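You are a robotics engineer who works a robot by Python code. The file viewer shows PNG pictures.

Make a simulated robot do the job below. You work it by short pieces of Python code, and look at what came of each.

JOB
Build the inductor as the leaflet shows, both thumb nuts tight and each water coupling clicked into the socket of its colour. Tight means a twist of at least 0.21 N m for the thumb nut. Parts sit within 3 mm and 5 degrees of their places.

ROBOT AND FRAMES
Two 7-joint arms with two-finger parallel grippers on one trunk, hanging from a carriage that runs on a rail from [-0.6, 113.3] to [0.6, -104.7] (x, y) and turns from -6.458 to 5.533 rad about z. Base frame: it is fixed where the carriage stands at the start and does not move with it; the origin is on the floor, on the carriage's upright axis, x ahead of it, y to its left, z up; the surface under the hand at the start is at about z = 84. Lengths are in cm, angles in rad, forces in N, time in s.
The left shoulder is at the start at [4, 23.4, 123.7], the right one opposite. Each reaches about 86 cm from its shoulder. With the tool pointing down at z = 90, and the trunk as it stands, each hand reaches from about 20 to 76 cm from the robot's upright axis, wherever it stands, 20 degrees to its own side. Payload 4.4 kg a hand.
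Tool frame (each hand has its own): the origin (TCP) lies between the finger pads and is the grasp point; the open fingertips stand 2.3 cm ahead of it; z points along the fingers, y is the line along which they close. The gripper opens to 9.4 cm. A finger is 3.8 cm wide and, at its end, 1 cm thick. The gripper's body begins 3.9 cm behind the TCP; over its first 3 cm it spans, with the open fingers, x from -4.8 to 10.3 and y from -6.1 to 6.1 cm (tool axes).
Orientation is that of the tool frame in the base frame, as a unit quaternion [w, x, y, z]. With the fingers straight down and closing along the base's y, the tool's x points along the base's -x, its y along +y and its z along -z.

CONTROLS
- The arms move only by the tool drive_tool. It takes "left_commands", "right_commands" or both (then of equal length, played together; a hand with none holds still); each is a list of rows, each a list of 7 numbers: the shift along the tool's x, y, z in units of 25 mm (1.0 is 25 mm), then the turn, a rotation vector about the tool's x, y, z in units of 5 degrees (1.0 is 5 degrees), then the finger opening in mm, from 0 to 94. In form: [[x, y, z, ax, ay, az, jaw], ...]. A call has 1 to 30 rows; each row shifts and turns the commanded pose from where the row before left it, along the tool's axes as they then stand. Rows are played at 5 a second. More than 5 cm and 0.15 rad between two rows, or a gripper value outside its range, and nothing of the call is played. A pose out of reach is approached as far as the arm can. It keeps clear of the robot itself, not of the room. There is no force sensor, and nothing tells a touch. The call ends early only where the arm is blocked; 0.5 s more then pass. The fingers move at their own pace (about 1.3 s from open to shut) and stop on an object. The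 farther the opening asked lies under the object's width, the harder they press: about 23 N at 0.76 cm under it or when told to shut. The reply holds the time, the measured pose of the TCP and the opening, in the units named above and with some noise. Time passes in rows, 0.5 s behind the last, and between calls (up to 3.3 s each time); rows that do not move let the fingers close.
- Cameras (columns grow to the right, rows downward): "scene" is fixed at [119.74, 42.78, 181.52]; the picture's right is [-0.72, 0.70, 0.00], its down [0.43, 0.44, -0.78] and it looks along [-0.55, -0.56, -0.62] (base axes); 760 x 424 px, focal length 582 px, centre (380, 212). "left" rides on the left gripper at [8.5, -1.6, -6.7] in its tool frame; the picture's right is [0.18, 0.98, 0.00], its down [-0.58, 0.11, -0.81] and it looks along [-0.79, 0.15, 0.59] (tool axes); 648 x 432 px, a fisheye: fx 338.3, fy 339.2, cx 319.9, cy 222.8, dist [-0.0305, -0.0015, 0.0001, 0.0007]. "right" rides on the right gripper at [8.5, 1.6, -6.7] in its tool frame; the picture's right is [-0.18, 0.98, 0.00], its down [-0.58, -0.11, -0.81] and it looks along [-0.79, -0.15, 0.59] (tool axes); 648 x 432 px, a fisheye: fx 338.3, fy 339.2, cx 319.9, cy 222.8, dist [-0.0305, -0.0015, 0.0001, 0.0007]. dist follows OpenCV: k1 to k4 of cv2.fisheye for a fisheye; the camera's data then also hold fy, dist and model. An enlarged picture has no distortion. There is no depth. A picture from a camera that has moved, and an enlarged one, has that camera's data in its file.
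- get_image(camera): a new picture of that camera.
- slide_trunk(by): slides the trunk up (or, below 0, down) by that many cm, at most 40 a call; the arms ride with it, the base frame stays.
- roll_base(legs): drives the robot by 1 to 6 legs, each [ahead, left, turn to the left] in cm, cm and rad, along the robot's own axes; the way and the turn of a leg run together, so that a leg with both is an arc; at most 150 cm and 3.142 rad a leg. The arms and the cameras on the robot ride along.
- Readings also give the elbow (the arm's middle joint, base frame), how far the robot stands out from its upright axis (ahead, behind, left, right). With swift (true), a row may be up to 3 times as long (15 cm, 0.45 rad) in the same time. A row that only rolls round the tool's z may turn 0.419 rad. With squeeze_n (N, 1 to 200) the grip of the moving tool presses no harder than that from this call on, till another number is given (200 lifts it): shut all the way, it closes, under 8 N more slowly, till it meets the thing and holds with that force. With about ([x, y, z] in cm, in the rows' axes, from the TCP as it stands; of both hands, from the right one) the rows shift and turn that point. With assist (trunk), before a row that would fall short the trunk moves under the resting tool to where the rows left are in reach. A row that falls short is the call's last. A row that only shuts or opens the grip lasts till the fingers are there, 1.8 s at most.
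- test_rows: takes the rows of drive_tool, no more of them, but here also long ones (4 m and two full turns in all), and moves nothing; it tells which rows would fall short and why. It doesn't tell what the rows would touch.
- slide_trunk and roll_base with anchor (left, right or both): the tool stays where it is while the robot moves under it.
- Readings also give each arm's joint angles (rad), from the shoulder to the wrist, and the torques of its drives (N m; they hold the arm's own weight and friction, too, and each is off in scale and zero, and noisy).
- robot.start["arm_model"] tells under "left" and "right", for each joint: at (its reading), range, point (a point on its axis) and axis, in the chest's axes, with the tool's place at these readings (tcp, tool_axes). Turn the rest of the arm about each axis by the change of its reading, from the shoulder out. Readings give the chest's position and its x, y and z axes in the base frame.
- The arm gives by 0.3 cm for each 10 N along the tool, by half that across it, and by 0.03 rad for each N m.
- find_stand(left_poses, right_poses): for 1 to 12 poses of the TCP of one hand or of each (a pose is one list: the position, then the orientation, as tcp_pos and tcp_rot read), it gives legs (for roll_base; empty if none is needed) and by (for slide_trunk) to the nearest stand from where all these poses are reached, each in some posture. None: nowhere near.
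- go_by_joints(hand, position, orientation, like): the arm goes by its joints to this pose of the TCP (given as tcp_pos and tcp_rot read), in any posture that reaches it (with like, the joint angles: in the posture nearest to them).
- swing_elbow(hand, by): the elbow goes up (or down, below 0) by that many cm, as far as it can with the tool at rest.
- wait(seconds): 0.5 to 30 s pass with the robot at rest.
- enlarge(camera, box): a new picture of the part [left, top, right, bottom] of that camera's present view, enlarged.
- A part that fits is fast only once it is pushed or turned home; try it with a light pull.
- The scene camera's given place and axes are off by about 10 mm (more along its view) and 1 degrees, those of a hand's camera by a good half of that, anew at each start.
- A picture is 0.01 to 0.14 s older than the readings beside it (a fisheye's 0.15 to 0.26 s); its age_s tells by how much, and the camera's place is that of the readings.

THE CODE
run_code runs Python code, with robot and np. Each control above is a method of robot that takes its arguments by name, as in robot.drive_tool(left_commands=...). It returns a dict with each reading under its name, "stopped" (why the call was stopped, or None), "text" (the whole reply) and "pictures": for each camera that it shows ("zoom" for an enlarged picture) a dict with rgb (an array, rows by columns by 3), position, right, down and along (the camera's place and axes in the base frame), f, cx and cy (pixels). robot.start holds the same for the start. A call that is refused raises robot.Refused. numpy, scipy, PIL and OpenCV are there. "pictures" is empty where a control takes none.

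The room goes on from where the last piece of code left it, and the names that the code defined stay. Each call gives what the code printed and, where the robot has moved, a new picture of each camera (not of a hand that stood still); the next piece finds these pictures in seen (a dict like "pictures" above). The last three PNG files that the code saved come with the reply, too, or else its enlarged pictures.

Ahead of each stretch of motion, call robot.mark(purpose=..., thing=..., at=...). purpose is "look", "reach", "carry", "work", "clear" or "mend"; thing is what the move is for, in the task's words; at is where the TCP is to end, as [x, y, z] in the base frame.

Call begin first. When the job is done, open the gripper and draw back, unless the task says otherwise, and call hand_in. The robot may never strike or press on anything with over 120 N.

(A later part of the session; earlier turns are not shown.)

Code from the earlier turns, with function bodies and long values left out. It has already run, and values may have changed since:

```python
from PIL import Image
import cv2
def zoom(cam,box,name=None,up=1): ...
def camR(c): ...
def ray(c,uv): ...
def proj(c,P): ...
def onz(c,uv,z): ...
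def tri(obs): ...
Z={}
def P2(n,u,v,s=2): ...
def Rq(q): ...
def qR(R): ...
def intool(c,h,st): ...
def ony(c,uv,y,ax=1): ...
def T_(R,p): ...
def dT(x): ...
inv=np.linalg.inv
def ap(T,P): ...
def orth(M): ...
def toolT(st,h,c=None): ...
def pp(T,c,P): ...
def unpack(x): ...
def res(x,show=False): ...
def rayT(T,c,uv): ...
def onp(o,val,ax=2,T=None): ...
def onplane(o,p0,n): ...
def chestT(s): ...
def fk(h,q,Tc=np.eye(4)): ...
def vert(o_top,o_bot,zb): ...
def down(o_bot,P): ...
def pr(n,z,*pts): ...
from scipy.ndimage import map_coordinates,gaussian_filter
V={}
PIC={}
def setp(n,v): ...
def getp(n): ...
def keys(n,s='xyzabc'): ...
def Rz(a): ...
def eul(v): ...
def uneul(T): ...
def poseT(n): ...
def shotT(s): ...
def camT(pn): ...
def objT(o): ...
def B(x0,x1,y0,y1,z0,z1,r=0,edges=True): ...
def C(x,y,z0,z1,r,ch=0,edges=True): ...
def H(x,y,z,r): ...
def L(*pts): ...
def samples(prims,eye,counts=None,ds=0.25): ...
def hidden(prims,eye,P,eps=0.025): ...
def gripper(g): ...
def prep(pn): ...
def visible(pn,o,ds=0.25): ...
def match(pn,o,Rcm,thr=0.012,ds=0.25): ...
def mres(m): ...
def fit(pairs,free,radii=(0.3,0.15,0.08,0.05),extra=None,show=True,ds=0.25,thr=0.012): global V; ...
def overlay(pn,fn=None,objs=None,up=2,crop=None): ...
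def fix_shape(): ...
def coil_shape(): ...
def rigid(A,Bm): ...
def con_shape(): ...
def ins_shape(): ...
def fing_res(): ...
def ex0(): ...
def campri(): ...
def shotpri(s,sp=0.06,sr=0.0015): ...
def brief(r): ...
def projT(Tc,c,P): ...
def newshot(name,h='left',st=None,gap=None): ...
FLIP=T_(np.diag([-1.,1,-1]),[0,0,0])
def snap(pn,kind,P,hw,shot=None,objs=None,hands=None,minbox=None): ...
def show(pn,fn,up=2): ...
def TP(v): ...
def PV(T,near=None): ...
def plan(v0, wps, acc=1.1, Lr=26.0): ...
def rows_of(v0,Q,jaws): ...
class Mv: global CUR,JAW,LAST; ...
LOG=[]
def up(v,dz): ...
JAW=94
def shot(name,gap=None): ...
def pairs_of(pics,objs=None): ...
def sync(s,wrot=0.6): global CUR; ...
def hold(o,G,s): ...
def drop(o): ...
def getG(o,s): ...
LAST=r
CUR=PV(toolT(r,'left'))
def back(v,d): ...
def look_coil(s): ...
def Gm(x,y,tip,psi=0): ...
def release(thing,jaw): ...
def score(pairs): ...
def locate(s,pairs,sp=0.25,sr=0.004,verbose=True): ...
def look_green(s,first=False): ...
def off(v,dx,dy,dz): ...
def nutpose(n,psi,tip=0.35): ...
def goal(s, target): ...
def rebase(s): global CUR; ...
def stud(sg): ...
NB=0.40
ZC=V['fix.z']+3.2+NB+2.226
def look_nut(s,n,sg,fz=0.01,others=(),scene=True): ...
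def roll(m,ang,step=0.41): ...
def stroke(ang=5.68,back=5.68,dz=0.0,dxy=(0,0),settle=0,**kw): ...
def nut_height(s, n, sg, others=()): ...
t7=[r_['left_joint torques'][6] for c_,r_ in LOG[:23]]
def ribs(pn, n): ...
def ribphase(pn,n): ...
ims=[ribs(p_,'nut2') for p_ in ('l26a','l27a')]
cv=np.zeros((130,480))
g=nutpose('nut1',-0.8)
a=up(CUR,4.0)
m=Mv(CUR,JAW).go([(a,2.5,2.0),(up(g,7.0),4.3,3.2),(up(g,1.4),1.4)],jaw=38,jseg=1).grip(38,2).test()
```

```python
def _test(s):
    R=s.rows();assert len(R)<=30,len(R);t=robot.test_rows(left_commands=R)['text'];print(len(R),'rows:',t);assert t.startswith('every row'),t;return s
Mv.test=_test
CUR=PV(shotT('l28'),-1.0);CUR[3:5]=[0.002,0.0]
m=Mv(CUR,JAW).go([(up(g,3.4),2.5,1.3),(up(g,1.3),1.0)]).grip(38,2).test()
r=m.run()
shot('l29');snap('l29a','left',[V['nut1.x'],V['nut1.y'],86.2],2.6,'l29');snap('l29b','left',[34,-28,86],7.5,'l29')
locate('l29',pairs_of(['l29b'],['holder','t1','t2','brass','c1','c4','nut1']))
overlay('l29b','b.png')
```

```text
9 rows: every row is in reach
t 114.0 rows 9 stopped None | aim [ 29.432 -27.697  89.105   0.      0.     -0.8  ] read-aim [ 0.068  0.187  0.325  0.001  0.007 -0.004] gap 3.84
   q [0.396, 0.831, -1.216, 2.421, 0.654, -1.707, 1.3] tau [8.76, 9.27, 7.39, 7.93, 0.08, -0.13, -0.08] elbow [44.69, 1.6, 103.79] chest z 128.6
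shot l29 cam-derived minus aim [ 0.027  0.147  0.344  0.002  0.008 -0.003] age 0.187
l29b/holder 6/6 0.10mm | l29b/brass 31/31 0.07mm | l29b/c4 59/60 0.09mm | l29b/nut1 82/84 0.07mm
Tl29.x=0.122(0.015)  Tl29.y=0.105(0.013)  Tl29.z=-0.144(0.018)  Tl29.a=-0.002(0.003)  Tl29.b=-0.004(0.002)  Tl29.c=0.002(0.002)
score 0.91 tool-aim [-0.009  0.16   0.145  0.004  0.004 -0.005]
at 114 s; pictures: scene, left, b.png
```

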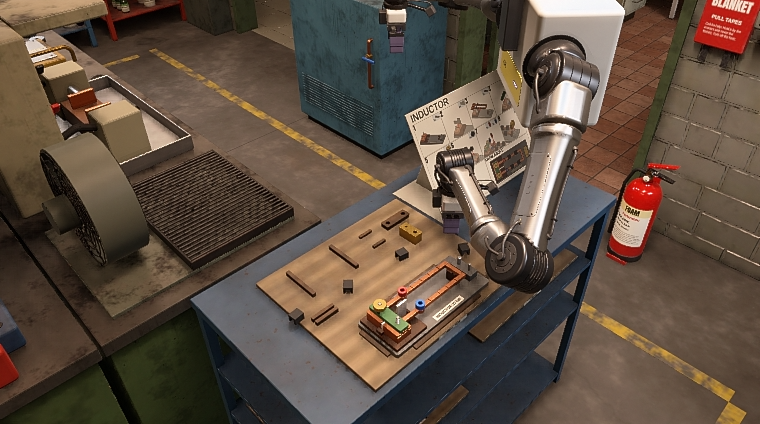

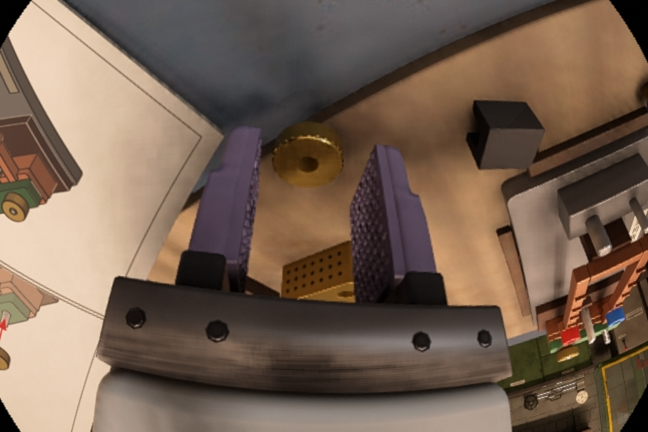

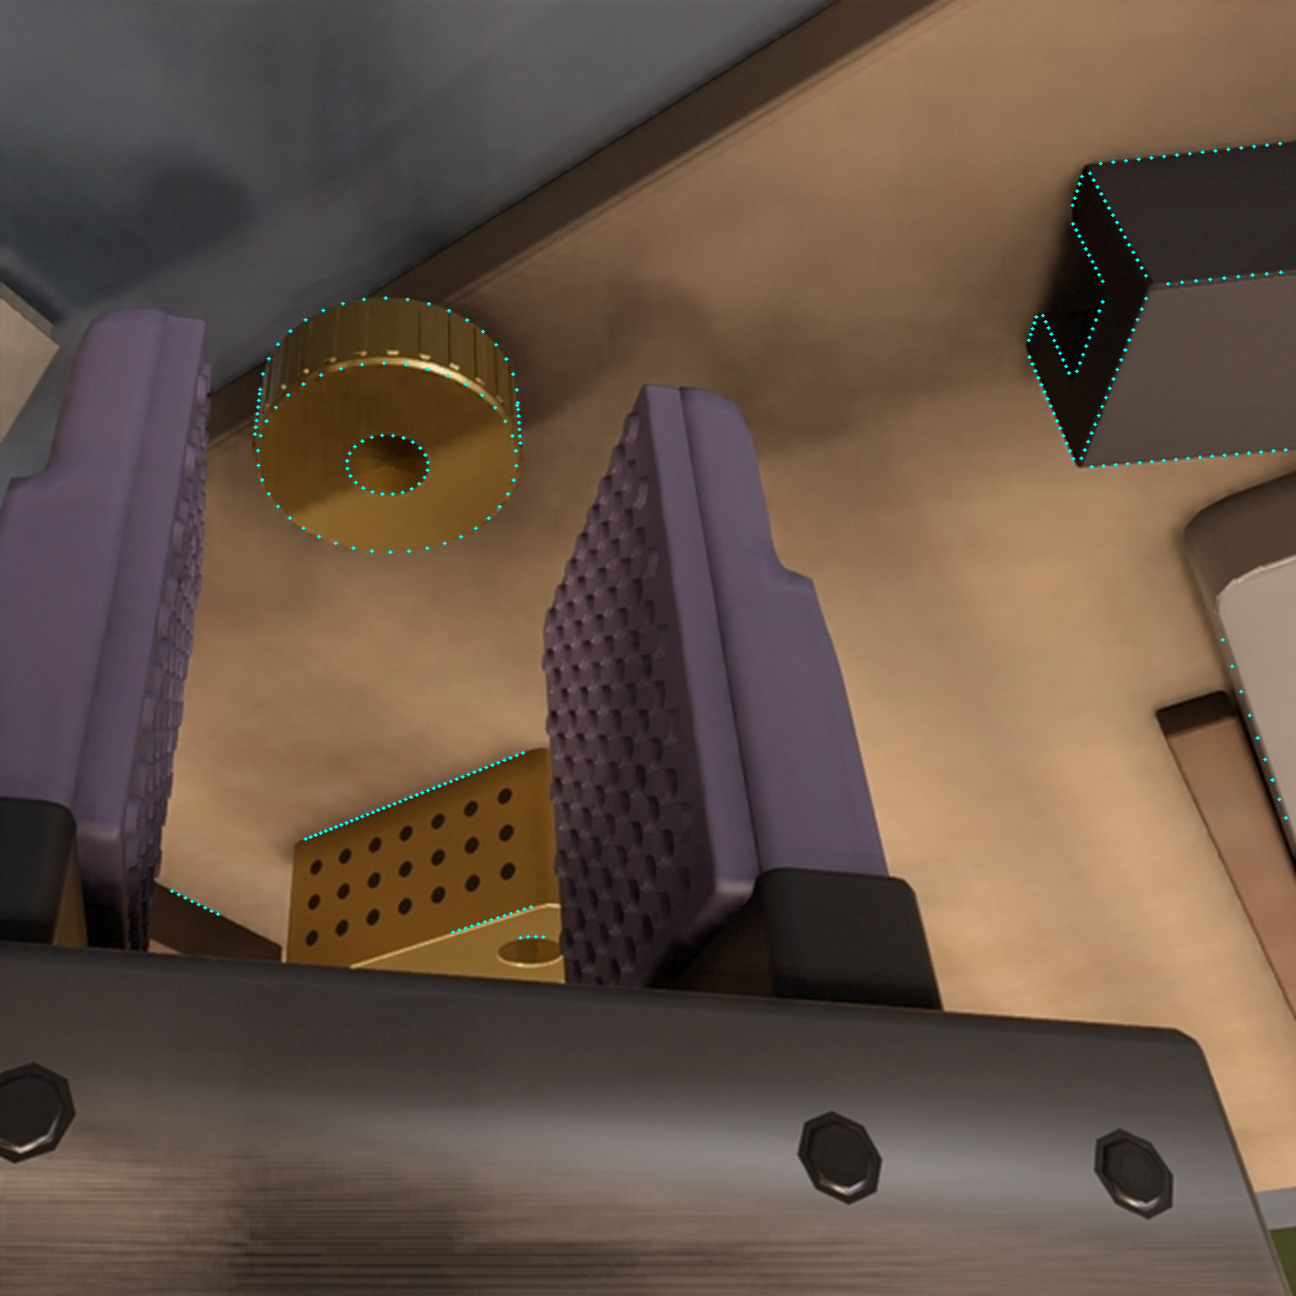

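```python
rebase('l29');g=CUR.copy();g[:3]=nutpose('nut1',0)[:3]
r=Mv(CUR,JAW).go([(g,0.6)],acc=0.7).grip(0).run();assert 2.6<r['left_finger_gap']<2.85
shot('l30');snap('l30a','left',[V['nut1.x'],V['nut1.y'],86.2],2.6,'l30');snap('l30b','left',[35,-22,86],7.5,'l30')
locate('l30',pairs_of(['l30b'],['fix','brass','c4','coil']),verbose=False)
fit([('l30a','nut1')],{'nut1.x':0.1,'nut1.y':0.1},(0.15,0.08,0.04));print('nut in tool',uneul(FLIP@inv(shotT('l30'))@objT('nut1')))
Gn=getG('nut1','l30');rebase('l30');hold('nut1',Gn,'l30')
p=np.r_[stud(1)[:2],ZC,0,0,1.7]
m=Mv(CUR,JAW).go([(up(CUR,3.4),2.0,2.2),(up(p,4.3),4.3,1.7),(up(p,1.2),1.2)]).grip(0,2).test()
robot.mark(purpose='carry',thing='thumb nut',at=list(p[:3]));r=m.run()
d=look_nut('l31','nut1',1,others=['nut2'])
overlay('l31a','a.png');overlay('sl31','c.png')
```

```text
t 115.9 rows 5 stopped None | aim [ 29.432 -27.697  87.805   0.      0.     -0.8  ] read-aim [ 0.068 -0.113  0.075  0.001  0.007 -0.004] gap 2.71
   q [0.384, 0.822, -1.227, 2.377, 0.628, -1.676, 1.281] tau [8.68, 9.03, 7.33, 7.83, 0.05, -0.11, -0.08] elbow [44.12, 1.28, 103.36] chest z 128.6
shot l30 cam-derived minus aim [ 0.091 -0.118  0.093  0.002  0.006 -0.007] age 0.193
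score 0.71 tool-aim [ 0.103 -0.137 -0.099  0.002  0.005 -0.005]
l30a/nut1 64/65 0.06mm
nut1.x=29.447(0.011)  nut1.y=-27.753(0.011)
nut in tool [-0.108 -0.011 -2.151 -0.005 -0.002  0.805]
27 rows: every row is in reach
t 121.4 rows 27 stopped None | aim [ 63.503 -12.241  96.081   0.      0.      1.7  ] read-aim [ 0.037 -0.139  0.249 -0.001 -0.001 -0.006] gap 2.7
   q [0.236, 1.384, -0.545, 1.829, 1.309, -1.33, 2.786] tau [10.38, 24.43, 13.96, 1.95, 0.01, -0.11, 0.0] elbow [46.6, 14.07, 120.56] chest z 128.75
shot l31 cam-derived minus aim [ 0.087 -0.12   0.188  0.     0.    -0.007] age 0.177
score 0.72 tool-aim [ 0.137 -0.045  0.041 -0.003 -0.005 -0.006]
l31a/nut1 64/64 0.05mm
nut1.x=-0.111(0.014)  nut1.y=-0.017(0.011)  nut1.z=-2.151(0.010)
nut collar vs stud foot [ 0.171 -0.144  4.516]  tool vs stud [ 0.137 -0.046  7.067]
at 121 s; pictures: scene, left, a.png, c.png
```

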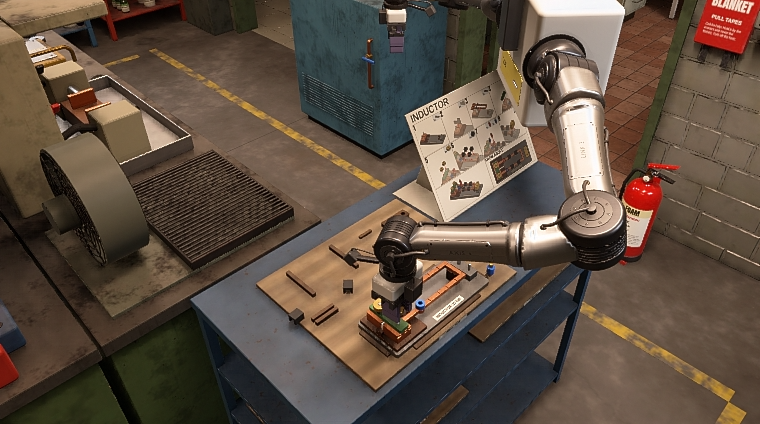

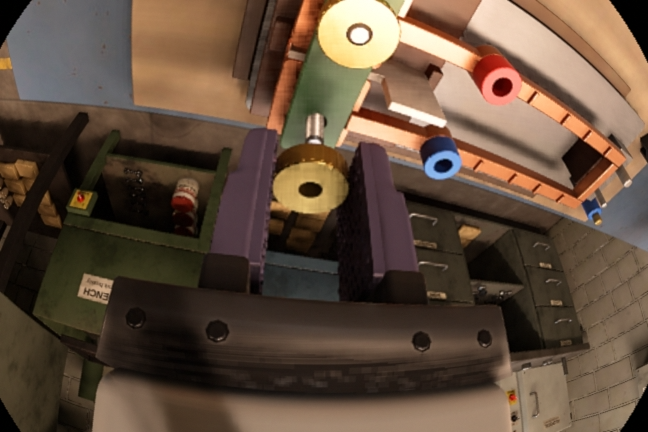

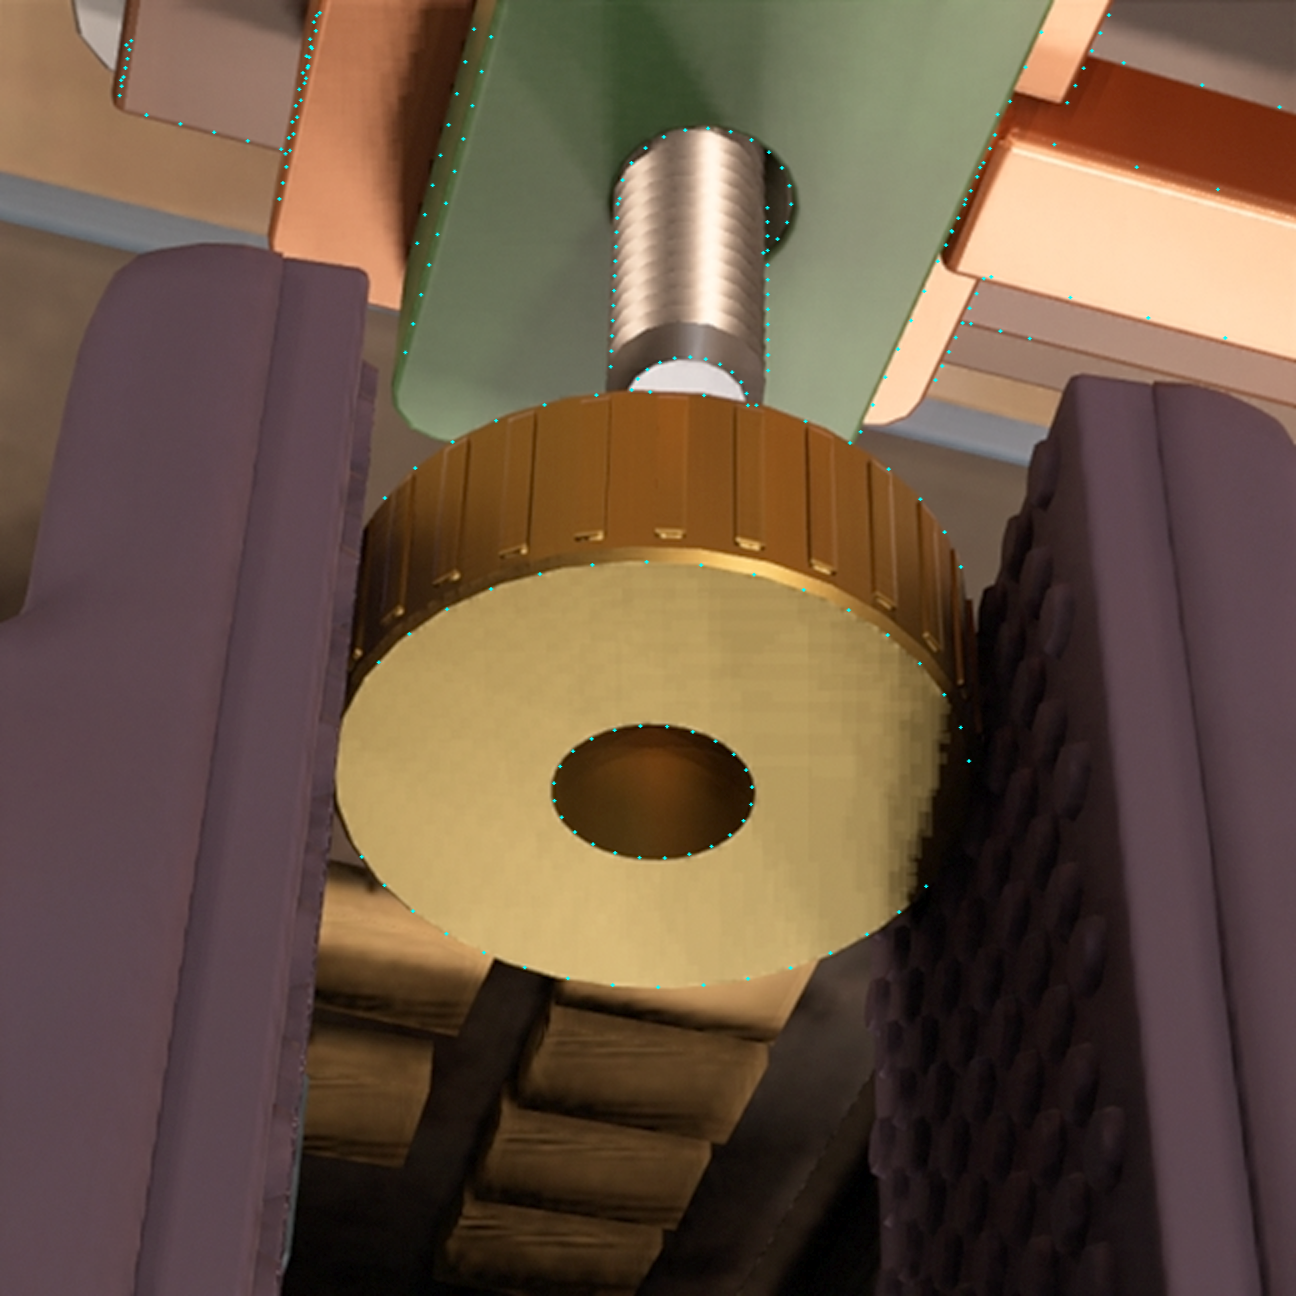

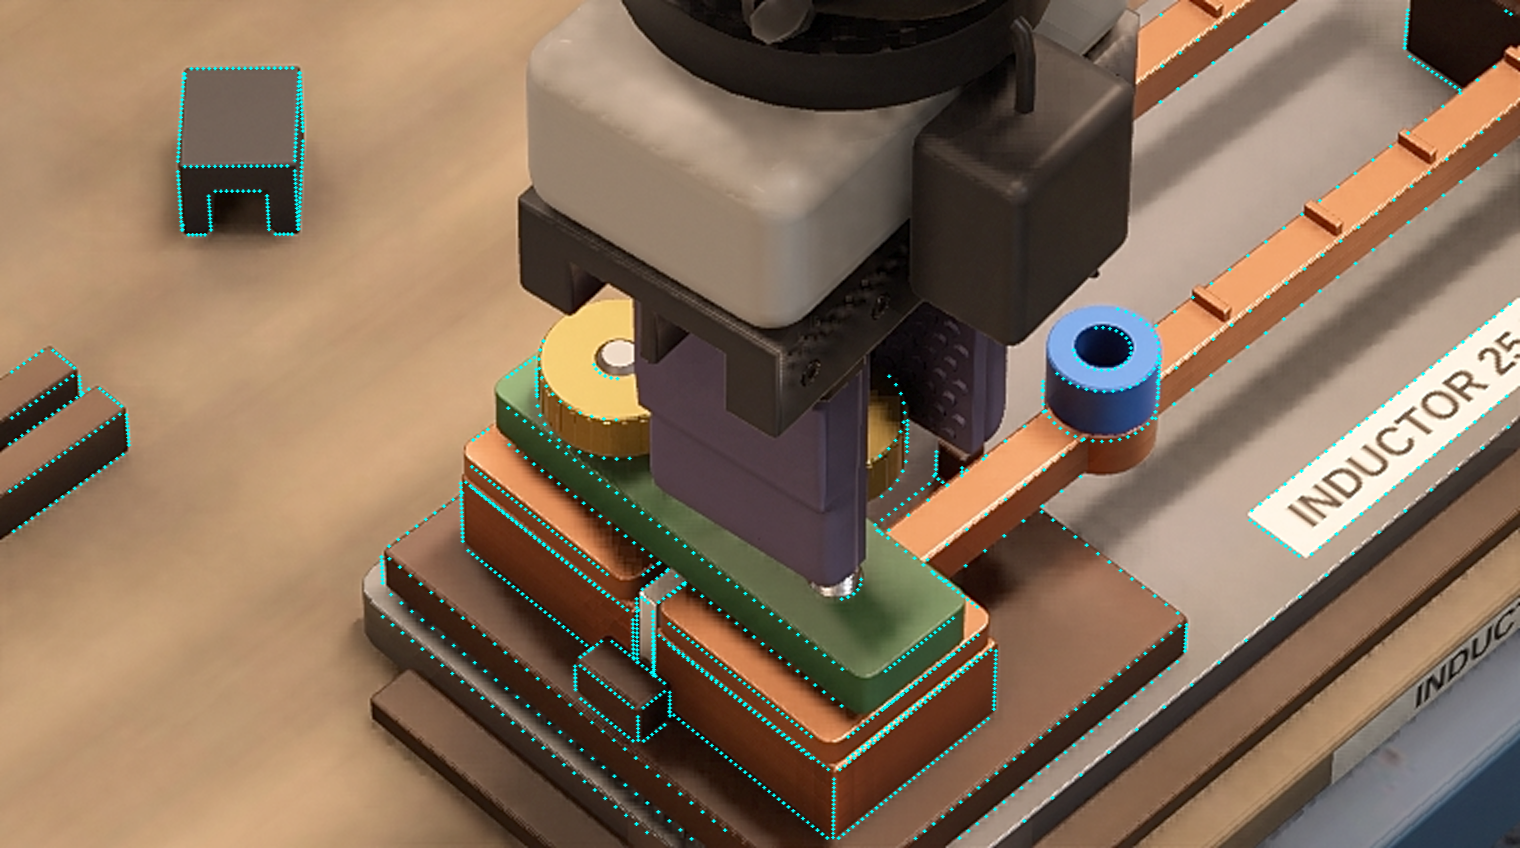

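```python
snap('s31b','scene',[47,-15,90],5,hands=['l31'])
f=shotpri('l31',0.25,0.004);f.update({k:0.05 for k in keys('coil','xy')+keys('green','xy')+keys('ins','xy')});f.update({'coil.c':0.01,'green.c':0.02,'ins.c':0.01,'coil.z':0.02})
fit(pairs_of(['l31a','l31b','sl31','s31b'],['fix','coil','green','ins']),f,(0.1,0.06,0.04))
for o in ('coil','green'): print(o,uneul(inv(objT('fix'))@objT(o)))
fit([('l31a','nut1'),('sl31','nut1')],{'nut1.x':0.15,'nut1.y':0.05,'nut1.z':0.15},(0.08,0.04,0.03))
d=ap(inv(objT('fix')),objT('nut1')[:3,3])-[0,V['sy'],NB];print(d,PV(shotT('l31'))-CUR)
```

```text
l31a/fix 41/42 0.14mm | l31a/coil 29/31 0.20mm | l31a/green 42/43 0.11mm | l31b/fix 400/430 0.22mm | l31b/coil 424/426 0.13mm | l31b/green 114/115 0.12mm | l31b/ins 95/97 0.10mm | sl31/fix 417/421 0.20mm | sl31/coil 255/255 0.17mm | sl31/green 101/101 0.22mm | sl31/ins 31/31 0.14mm | s31b/fix 265/313 0.24mm | s31b/coil 258/260 0.11mm
Tl31.x=0.055(0.010)  Tl31.y=-0.109(0.008)  Tl31.z=-0.044(0.011)  Tl31.a=0.002(0.001)  Tl31.b=-0.004(0.001)  Tl31.c=-0.001(0.001)  coil.x=63.507(0.005)  coil.y=-14.898(0.005)  green.x=63.428(0.006)  green.y=-14.904(0.008)  ins.x=58.467(0.011)  ins.y=-14.831(0.012)  coil.c=0.003(0.001)  green.c=0.007(0.002)  ins.c=0.006(0.003)  coil.z=89.134(0.007)
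coil [-0.013 -0.054  0.078  0.     0.001 -0.004]
green [-0.092 -0.059  0.665 -0.001  0.     0.   ]
l31a/nut1 64/64 0.05mm | sl31/nut1 17/18 0.13mm
nut1.x=-0.131(0.016)  nut1.y=-0.018(0.010)  nut1.z=-2.131(0.017)
[ 0.151 -0.16   4.538] [ 0.115 -0.041  0.044 -0.002 -0.004 -0.006]
at 121 s; pictures: 260_zoom.png
```

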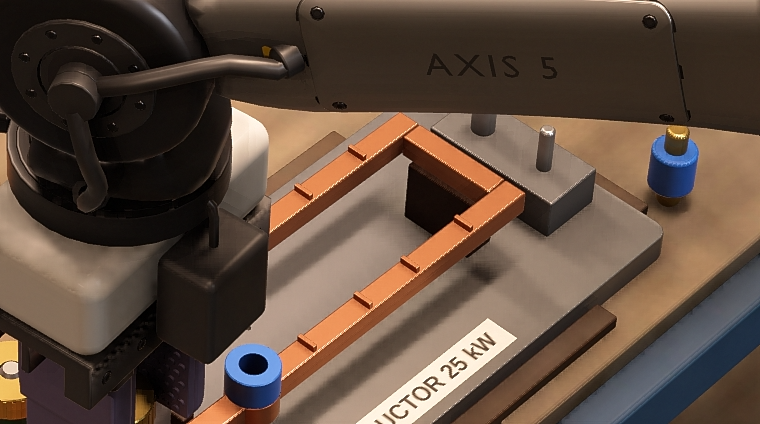

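```python
PIC['s31b']['mask']=[[0,0,760,130],[0,0,280,424]]
f=shotpri('l31',0.25,0.004);f.update({k:0.05 for k in keys('coil','xy')+keys('green','xy')+keys('ins','xy')+keys('fix','xy')+keys('nut2','xy')});f.update({'coil.c':0.01,'green.c':0.02,'ins.c':0.01,'fix.c':0.005})
fit(pairs_of(['l31a','l31b','sl31','s31b'],['fix','coil','green','ins','nut2']),f,(0.08,0.05,0.04))
for o in ('coil','green','nut2'): print(o,uneul(inv(objT('fix'))@objT(o)))
V['nut1.x'],V['nut1.z']=-0.12,-2.142
d=ap(inv(objT('fix')),objT('nut1')[:3,3])-[0,V['sy'],NB];print(d,PV(shotT('l31'))-CUR)
rebase('l31')
m=Mv(CUR,JAW).go([(off(CUR,-d[0],-d[1],3.5-d[2]),0.5,0.1),(off(CUR,-d[0],-d[1],2.75-d[2]),0.3)],acc=0.5).grip(0,2);r=m.run()
d=look_nut('l32','nut1',1,others=['nut2'],scene=False)
overlay('l32a','a.png')
```

```text
l31a/fix 39/39 0.15mm | l31a/coil 32/32 0.16mm | l31a/green 44/44 0.07mm | l31b/fix 377/405 0.22mm | l31b/coil 427/428 0.12mm | l31b/green 116/117 0.10mm | l31b/ins 96/98 0.10mm | l31b/nut2 81/82 0.05mm | sl31/fix 418/422 0.10mm | sl31/coil 253/253 0.10mm | sl31/green 101/101 0.06mm | sl31/ins 31/31 0.09mm | sl31/nut2 33/33 0.09mm | s31b/fix 232/232 0.05mm | s31b/coil 193/194 0.06mm
Tl31.x=0.061(0.010)  Tl31.y=-0.081(0.007)  Tl31.z=-0.033(0.010)  Tl31.a=0.001(0.001)  Tl31.b=-0.004(0.001)  Tl31.c=0.000(0.001)  coil.x=63.484(0.005)  coil.y=-14.913(0.006)  green.x=63.404(0.006)  green.y=-14.918(0.008)  ins.x=58.440(0.010)  ins.y=-14.844(0.012)  fix.x=63.463(0.004)  fix.y=-14.859(0.005)  nut2.x=63.489(0.009)  nut2.y=-17.455(0.009)  coil.c=0.002(0.001)  green.c=0.005(0.002)  ins.c=0.005(0.003)  fix.c=0.006(0.000)
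coil [ 0.021 -0.054  0.078  0.     0.001 -0.004]
green [-0.059 -0.059  0.665 -0.001  0.    -0.001]
nut2 [ 0.012 -2.595  2.097  0.     0.    -0.006]
[ 0.176 -0.145  4.517] [ 0.087 -0.051  0.033 -0.001 -0.004 -0.007]
t 123.1 rows 8 stopped None | aim [ 63.415 -12.147  94.348   0.      0.      1.7  ] read-aim [ 0.035 -0.123  0.042 -0.001 -0.001 -0.006] gap 2.7
   q [0.218, 1.363, -0.557, 1.812, 1.285, -1.304, 2.782] tau [9.72, 24.01, 13.36, 2.62, -0.07, -0.06, -0.03] elbow [46.74, 14.1, 120.1] chest z 128.75
shot l32 cam-derived minus aim [ 0.109 -0.084  0.25  -0.001  0.    -0.006] age 0.182
score 0.71 tool-aim [-0.012 -0.046  0.014 -0.001 -0.003 -0.007]
l32a/nut1 64/64 0.05mm
nut1.x=-0.118(0.014)  nut1.y=-0.015(0.011)  nut1.z=-2.141(0.010)
nut collar vs stud foot [-0.014 -0.046  2.765]  tool vs stud [-0.045  0.063  5.307]
at 123 s; pictures: scene, left, a.png
```

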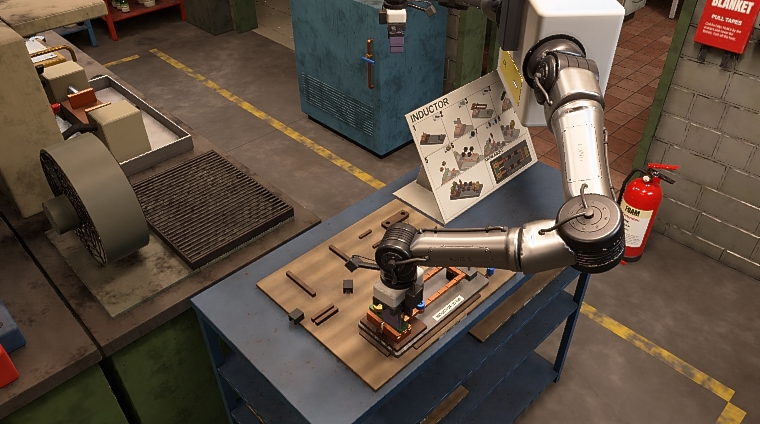

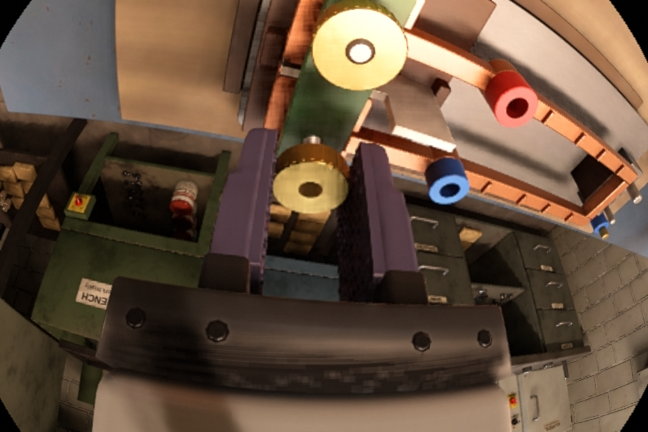

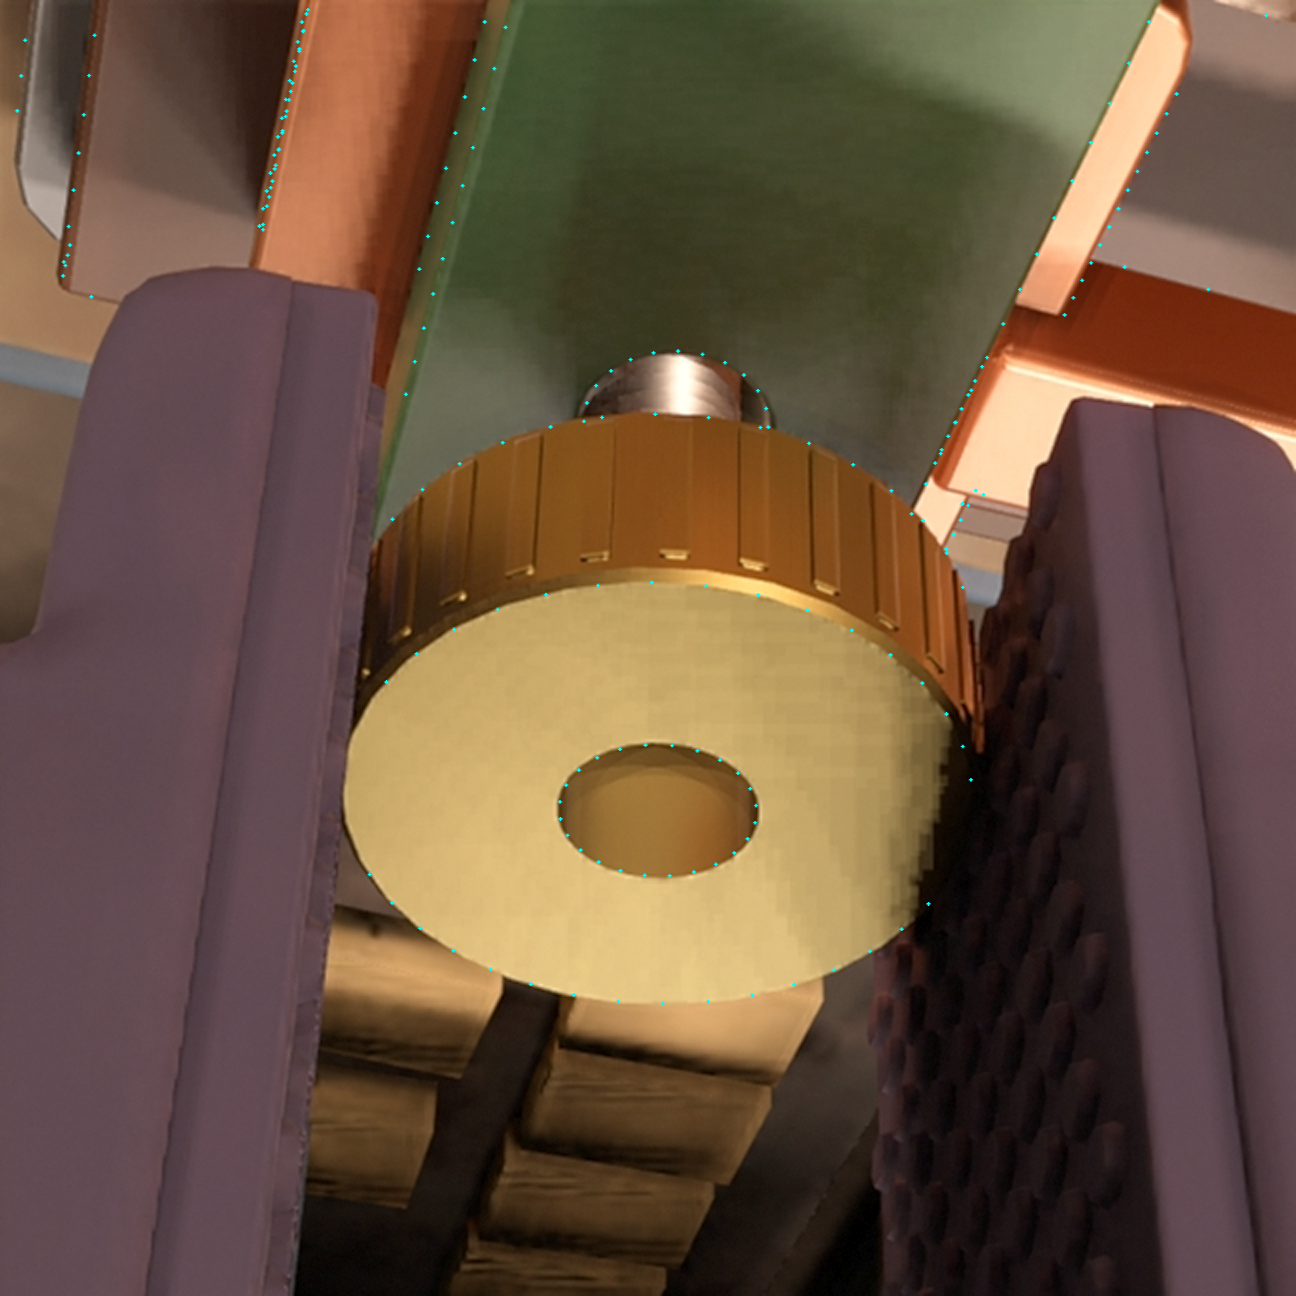

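```python
m=Mv(CUR,JAW).go([(off(CUR,0.01,0.03,-0.83),0.3)],acc=0.5);r=m.run()
robot.mark(purpose='work',thing='thumb nut',at=[float(x) for x in CUR[:3]])
ab=np.array([0.12,-0.015,0.0]);c0=ap(TP(CUR),ab)
m=roll(Mv(CUR,JAW),-5.62).grip(0,2)
try:
    r=m.run(about=[float(x) for x in ab]);CUR[:2]+=(c0-ap(TP(CUR),ab))[:2]
except robot.Refused as e:
    print('refused',e)
    for q in m.Q: q[:2]+=(c0-ap(TP(q),ab))[:2]
    r=m.run(swift=True)
print(CUR)
d=look_nut('l33','nut1',1,fz=0.03,others=['nut2'],scene=False)
overlay('l33a','a.png')
```

```text
t 124.1 rows 4 stopped None | aim [ 63.425 -12.117  93.518   0.      0.      1.7  ] read-aim [ 0.045 -0.023  0.402 -0.001 -0.001 -0.006] gap 2.7
   q [0.215, 1.354, -0.56, 1.803, 1.276, -1.297, 2.779] tau [8.17, 20.75, 10.19, 0.2, -0.42, 0.31, -0.08] elbow [46.19, 14.22, 119.76] chest z 128.77
t 127.6 rows 17 stopped None | aim [ 63.425 -12.117  93.518   0.      0.     -3.92 ] read-aim [ 0.025 -0.013  0.432 -0.004  0.     0.001] gap 2.7
   q [0.384, 1.396, -0.78, 1.806, 1.306, -1.237, -2.812] tau [8.61, 21.47, 11.07, 2.48, 0.37, -0.06, -0.12] elbow [46.77, 13.64, 121.26] chest z 128.75
[ 63.359 -12.16   93.518   0.      0.     -3.92 ]
shot l33 cam-derived minus aim [ 0.043 -0.018  0.456 -0.002  0.002 -0.   ] age 0.197
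score 0.80 tool-aim [-0.005 -0.02   0.189 -0.002 -0.002  0.004]
l33a/nut1 63/64 0.07mm
nut1.x=-0.128(0.028)  nut1.y=-0.019(0.012)  nut1.z=-2.147(0.026)
nut collar vs stud foot [0.01  0.006 2.103]  tool vs stud [-0.094  0.076  4.651]
at 128 s; pictures: scene, left, a.png
```

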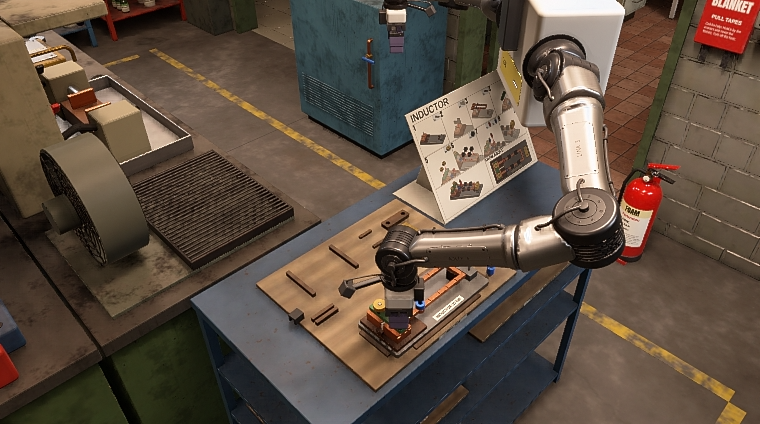

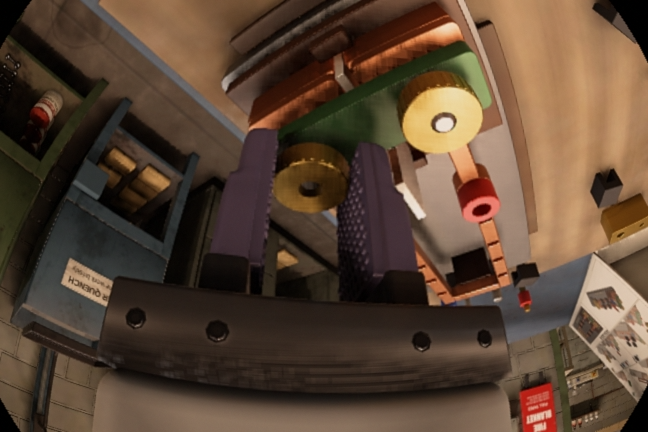

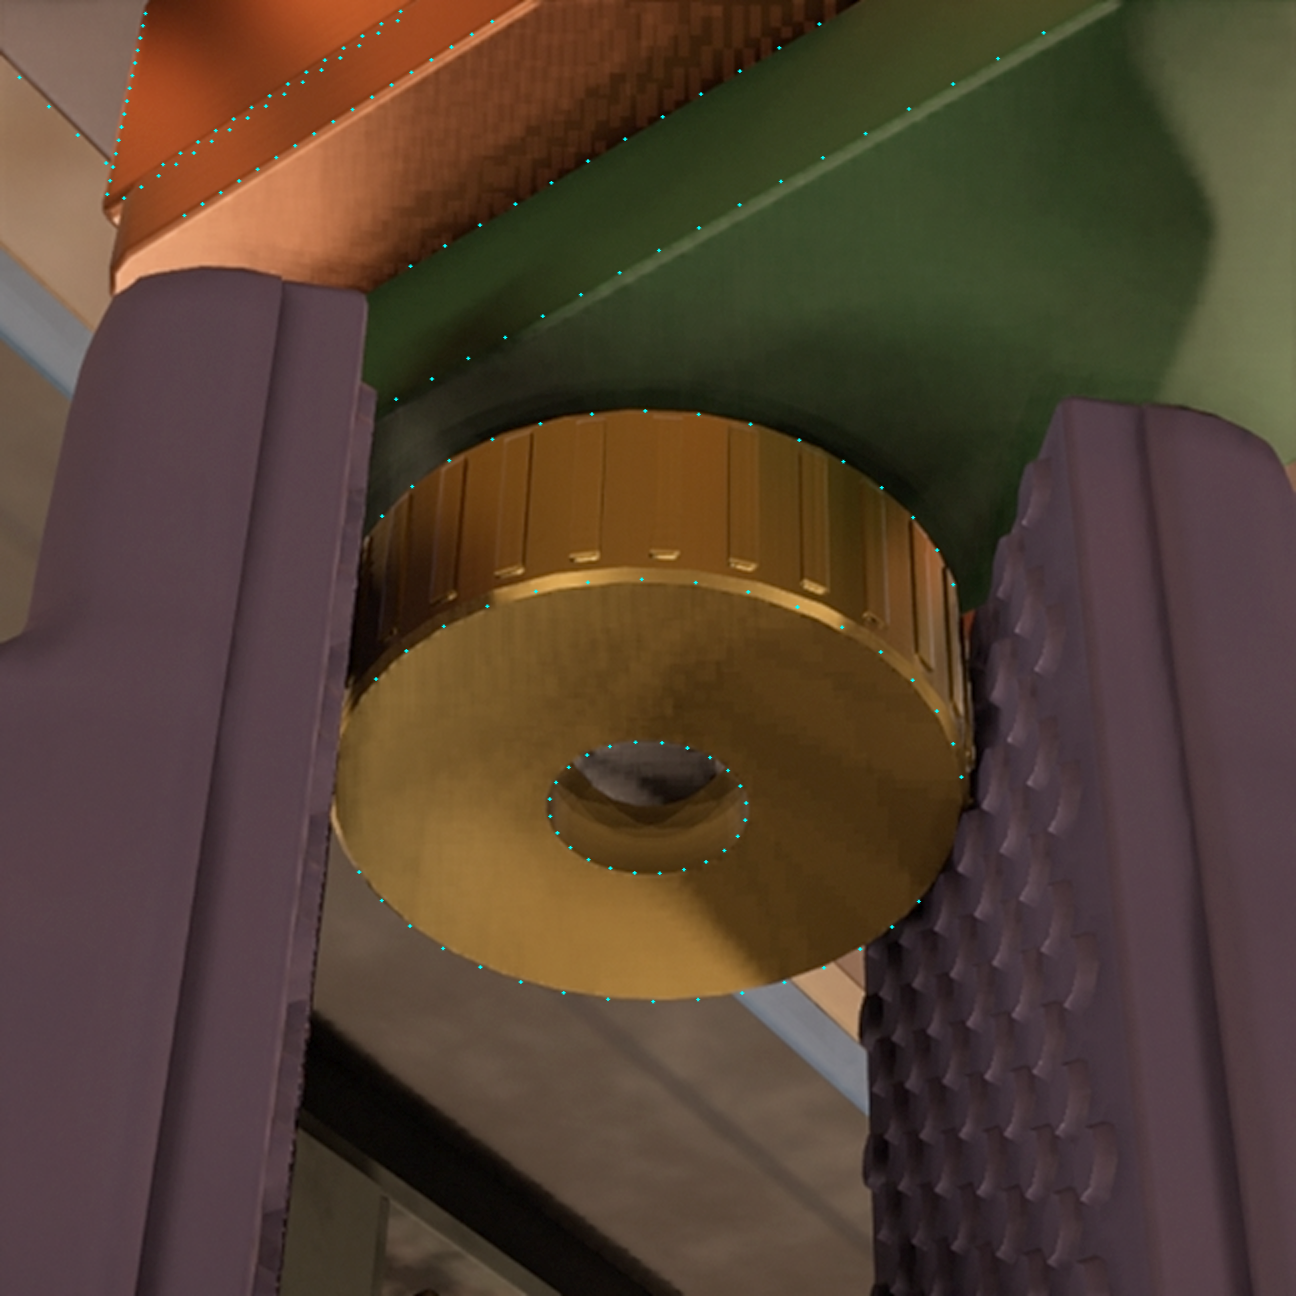

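```python
import inspect
print(LAST.keys())
print({k:LAST[k] for k in ['left_joint angles','left_joint torques','left_tcp_pos','left_finger_gap']})
print(stud(1), V['nut1.z'], V['nut2.z'])
print(len(LOG), type(LOG[-1]))
```

```text
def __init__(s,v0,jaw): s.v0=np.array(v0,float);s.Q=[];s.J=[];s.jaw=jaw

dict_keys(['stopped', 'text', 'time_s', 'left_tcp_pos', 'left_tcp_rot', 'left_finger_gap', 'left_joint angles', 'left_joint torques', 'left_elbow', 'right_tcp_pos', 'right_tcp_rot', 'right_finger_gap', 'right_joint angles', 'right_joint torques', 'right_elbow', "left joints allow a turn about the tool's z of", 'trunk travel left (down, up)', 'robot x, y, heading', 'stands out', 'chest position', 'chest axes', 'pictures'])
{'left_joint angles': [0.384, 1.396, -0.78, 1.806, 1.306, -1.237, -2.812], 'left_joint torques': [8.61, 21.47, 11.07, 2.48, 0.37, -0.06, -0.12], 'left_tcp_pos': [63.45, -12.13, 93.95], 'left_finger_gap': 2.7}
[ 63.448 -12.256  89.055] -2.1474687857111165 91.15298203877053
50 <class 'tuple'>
at 128 s; pictures: none, as the robot has not moved
```

```python
drop('nut1')
robot.mark(purpose='work',thing='thumb nut',at=[63.45,-12.22,93.5])
m=Mv(CUR,JAW).grip(33);m.Q.append(off(m.v,0.09,-0.06,0));m.J.append(33);roll(m,5.66);m.grip(0);m.test().run()
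r=roll(Mv(CUR,JAW),-5.66).grip(0,1).test().run()
nut_height('l34','nut1',1,others=['nut2'])
overlay('l34a','a.png')
```

```text
18 rows: every row is in reach
t 132.4 rows 18 stopped None | aim [ 63.449 -12.22   93.518   0.      0.      1.74 ] read-aim [ 0.101 -0.01   0.082  0.004 -0.002 -0.004] gap 2.7
   q [0.239, 1.358, -0.593, 1.799, 1.283, -1.29, 2.822] tau [9.86, 23.01, 13.24, 2.65, 0.28, -0.19, -0.04] elbow [46.59, 13.92, 119.77] chest z 128.56
16 rows: every row is in reach
t 135.8 rows 16 stopped None | aim [ 63.449 -12.22   93.518   0.      0.     -3.92 ] read-aim [-0.069 -0.01   0.072  0.001 -0.002 -0.007] gap 2.7
   q [0.393, 1.395, -0.791, 1.801, 1.311, -1.236, -2.822] tau [10.88, 24.24, 13.49, 2.66, 0.46, -0.48, -0.13] elbow [47.22, 13.51, 121.16] chest z 128.56
shot l34 cam-derived minus aim [ 0.015 -0.026  0.05  -0.001 -0.001 -0.007] age 0.189
score 0.32 tool-aim [ 0.01  -0.171 -0.12  -0.002 -0.005 -0.004]
l34a/nut1 48/70 0.17mm
nut1.x=63.446(0.009)  nut1.y=-12.259(0.009)  nut1.z=91.282(0.017)
collar height 1.827 bar top 1.602  tool vs stud [ 0.01  -0.136  4.342]
at 136 s; pictures: scene, left, a.png
```

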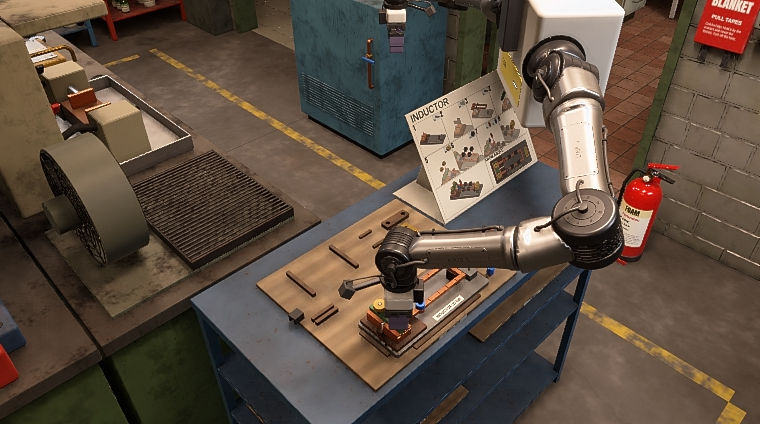

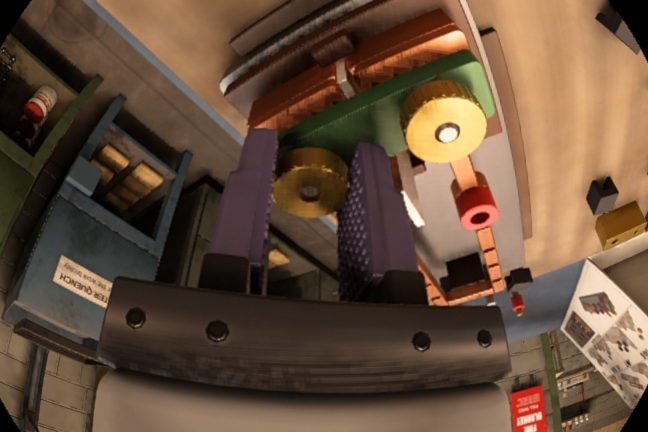

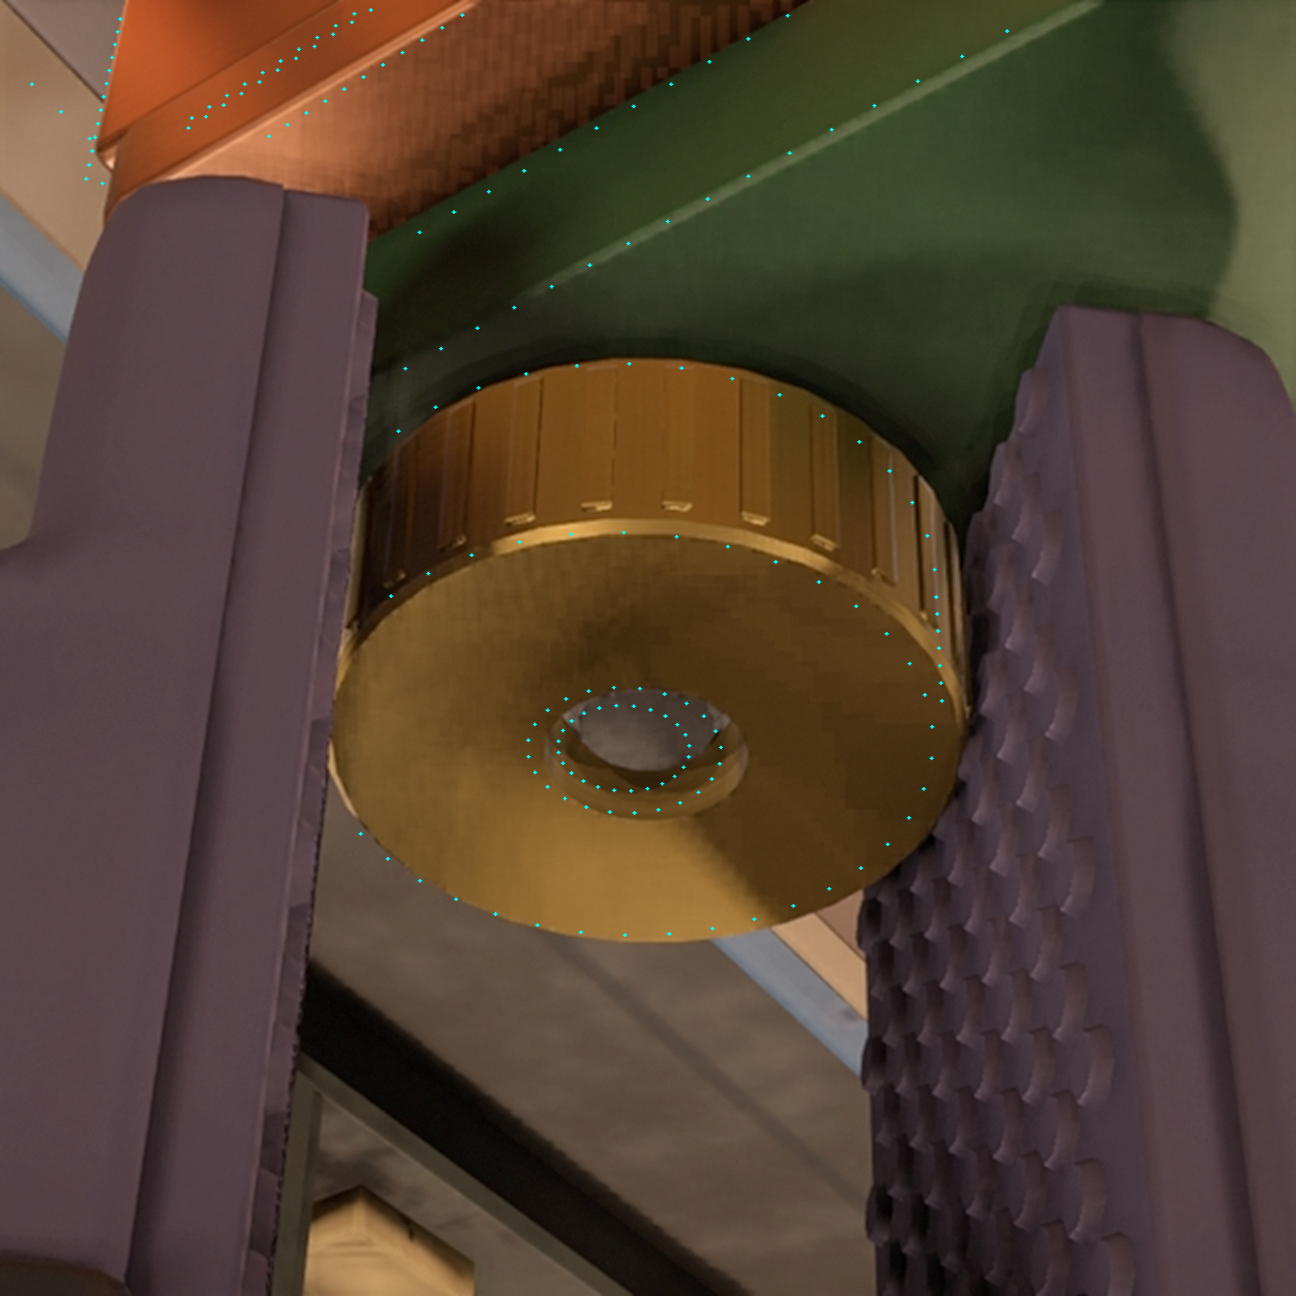

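```python
nut_height('l35','nut1',1,others=['nut2'])
overlay('l35b','a.png')
snap('s35','scene',[57,-15,88],10,hands=['l35'])
overlay('s35','b.png')
```

```text
shot l35 cam-derived minus aim [ 0.015 -0.026  0.05  -0.001 -0.001 -0.007] age 0.189
score 0.31 tool-aim [-0.093  0.028 -0.182 -0.001 -0.003 -0.006]
l35a/nut1 64/64 0.07mm
nut1.x=63.447(0.009)  nut1.y=-12.257(0.008)  nut1.z=91.415(0.014)
collar height 1.959 bar top 1.602  tool vs stud [-0.091  0.064  4.281]
at 136 s; pictures: a.png, b.png
```

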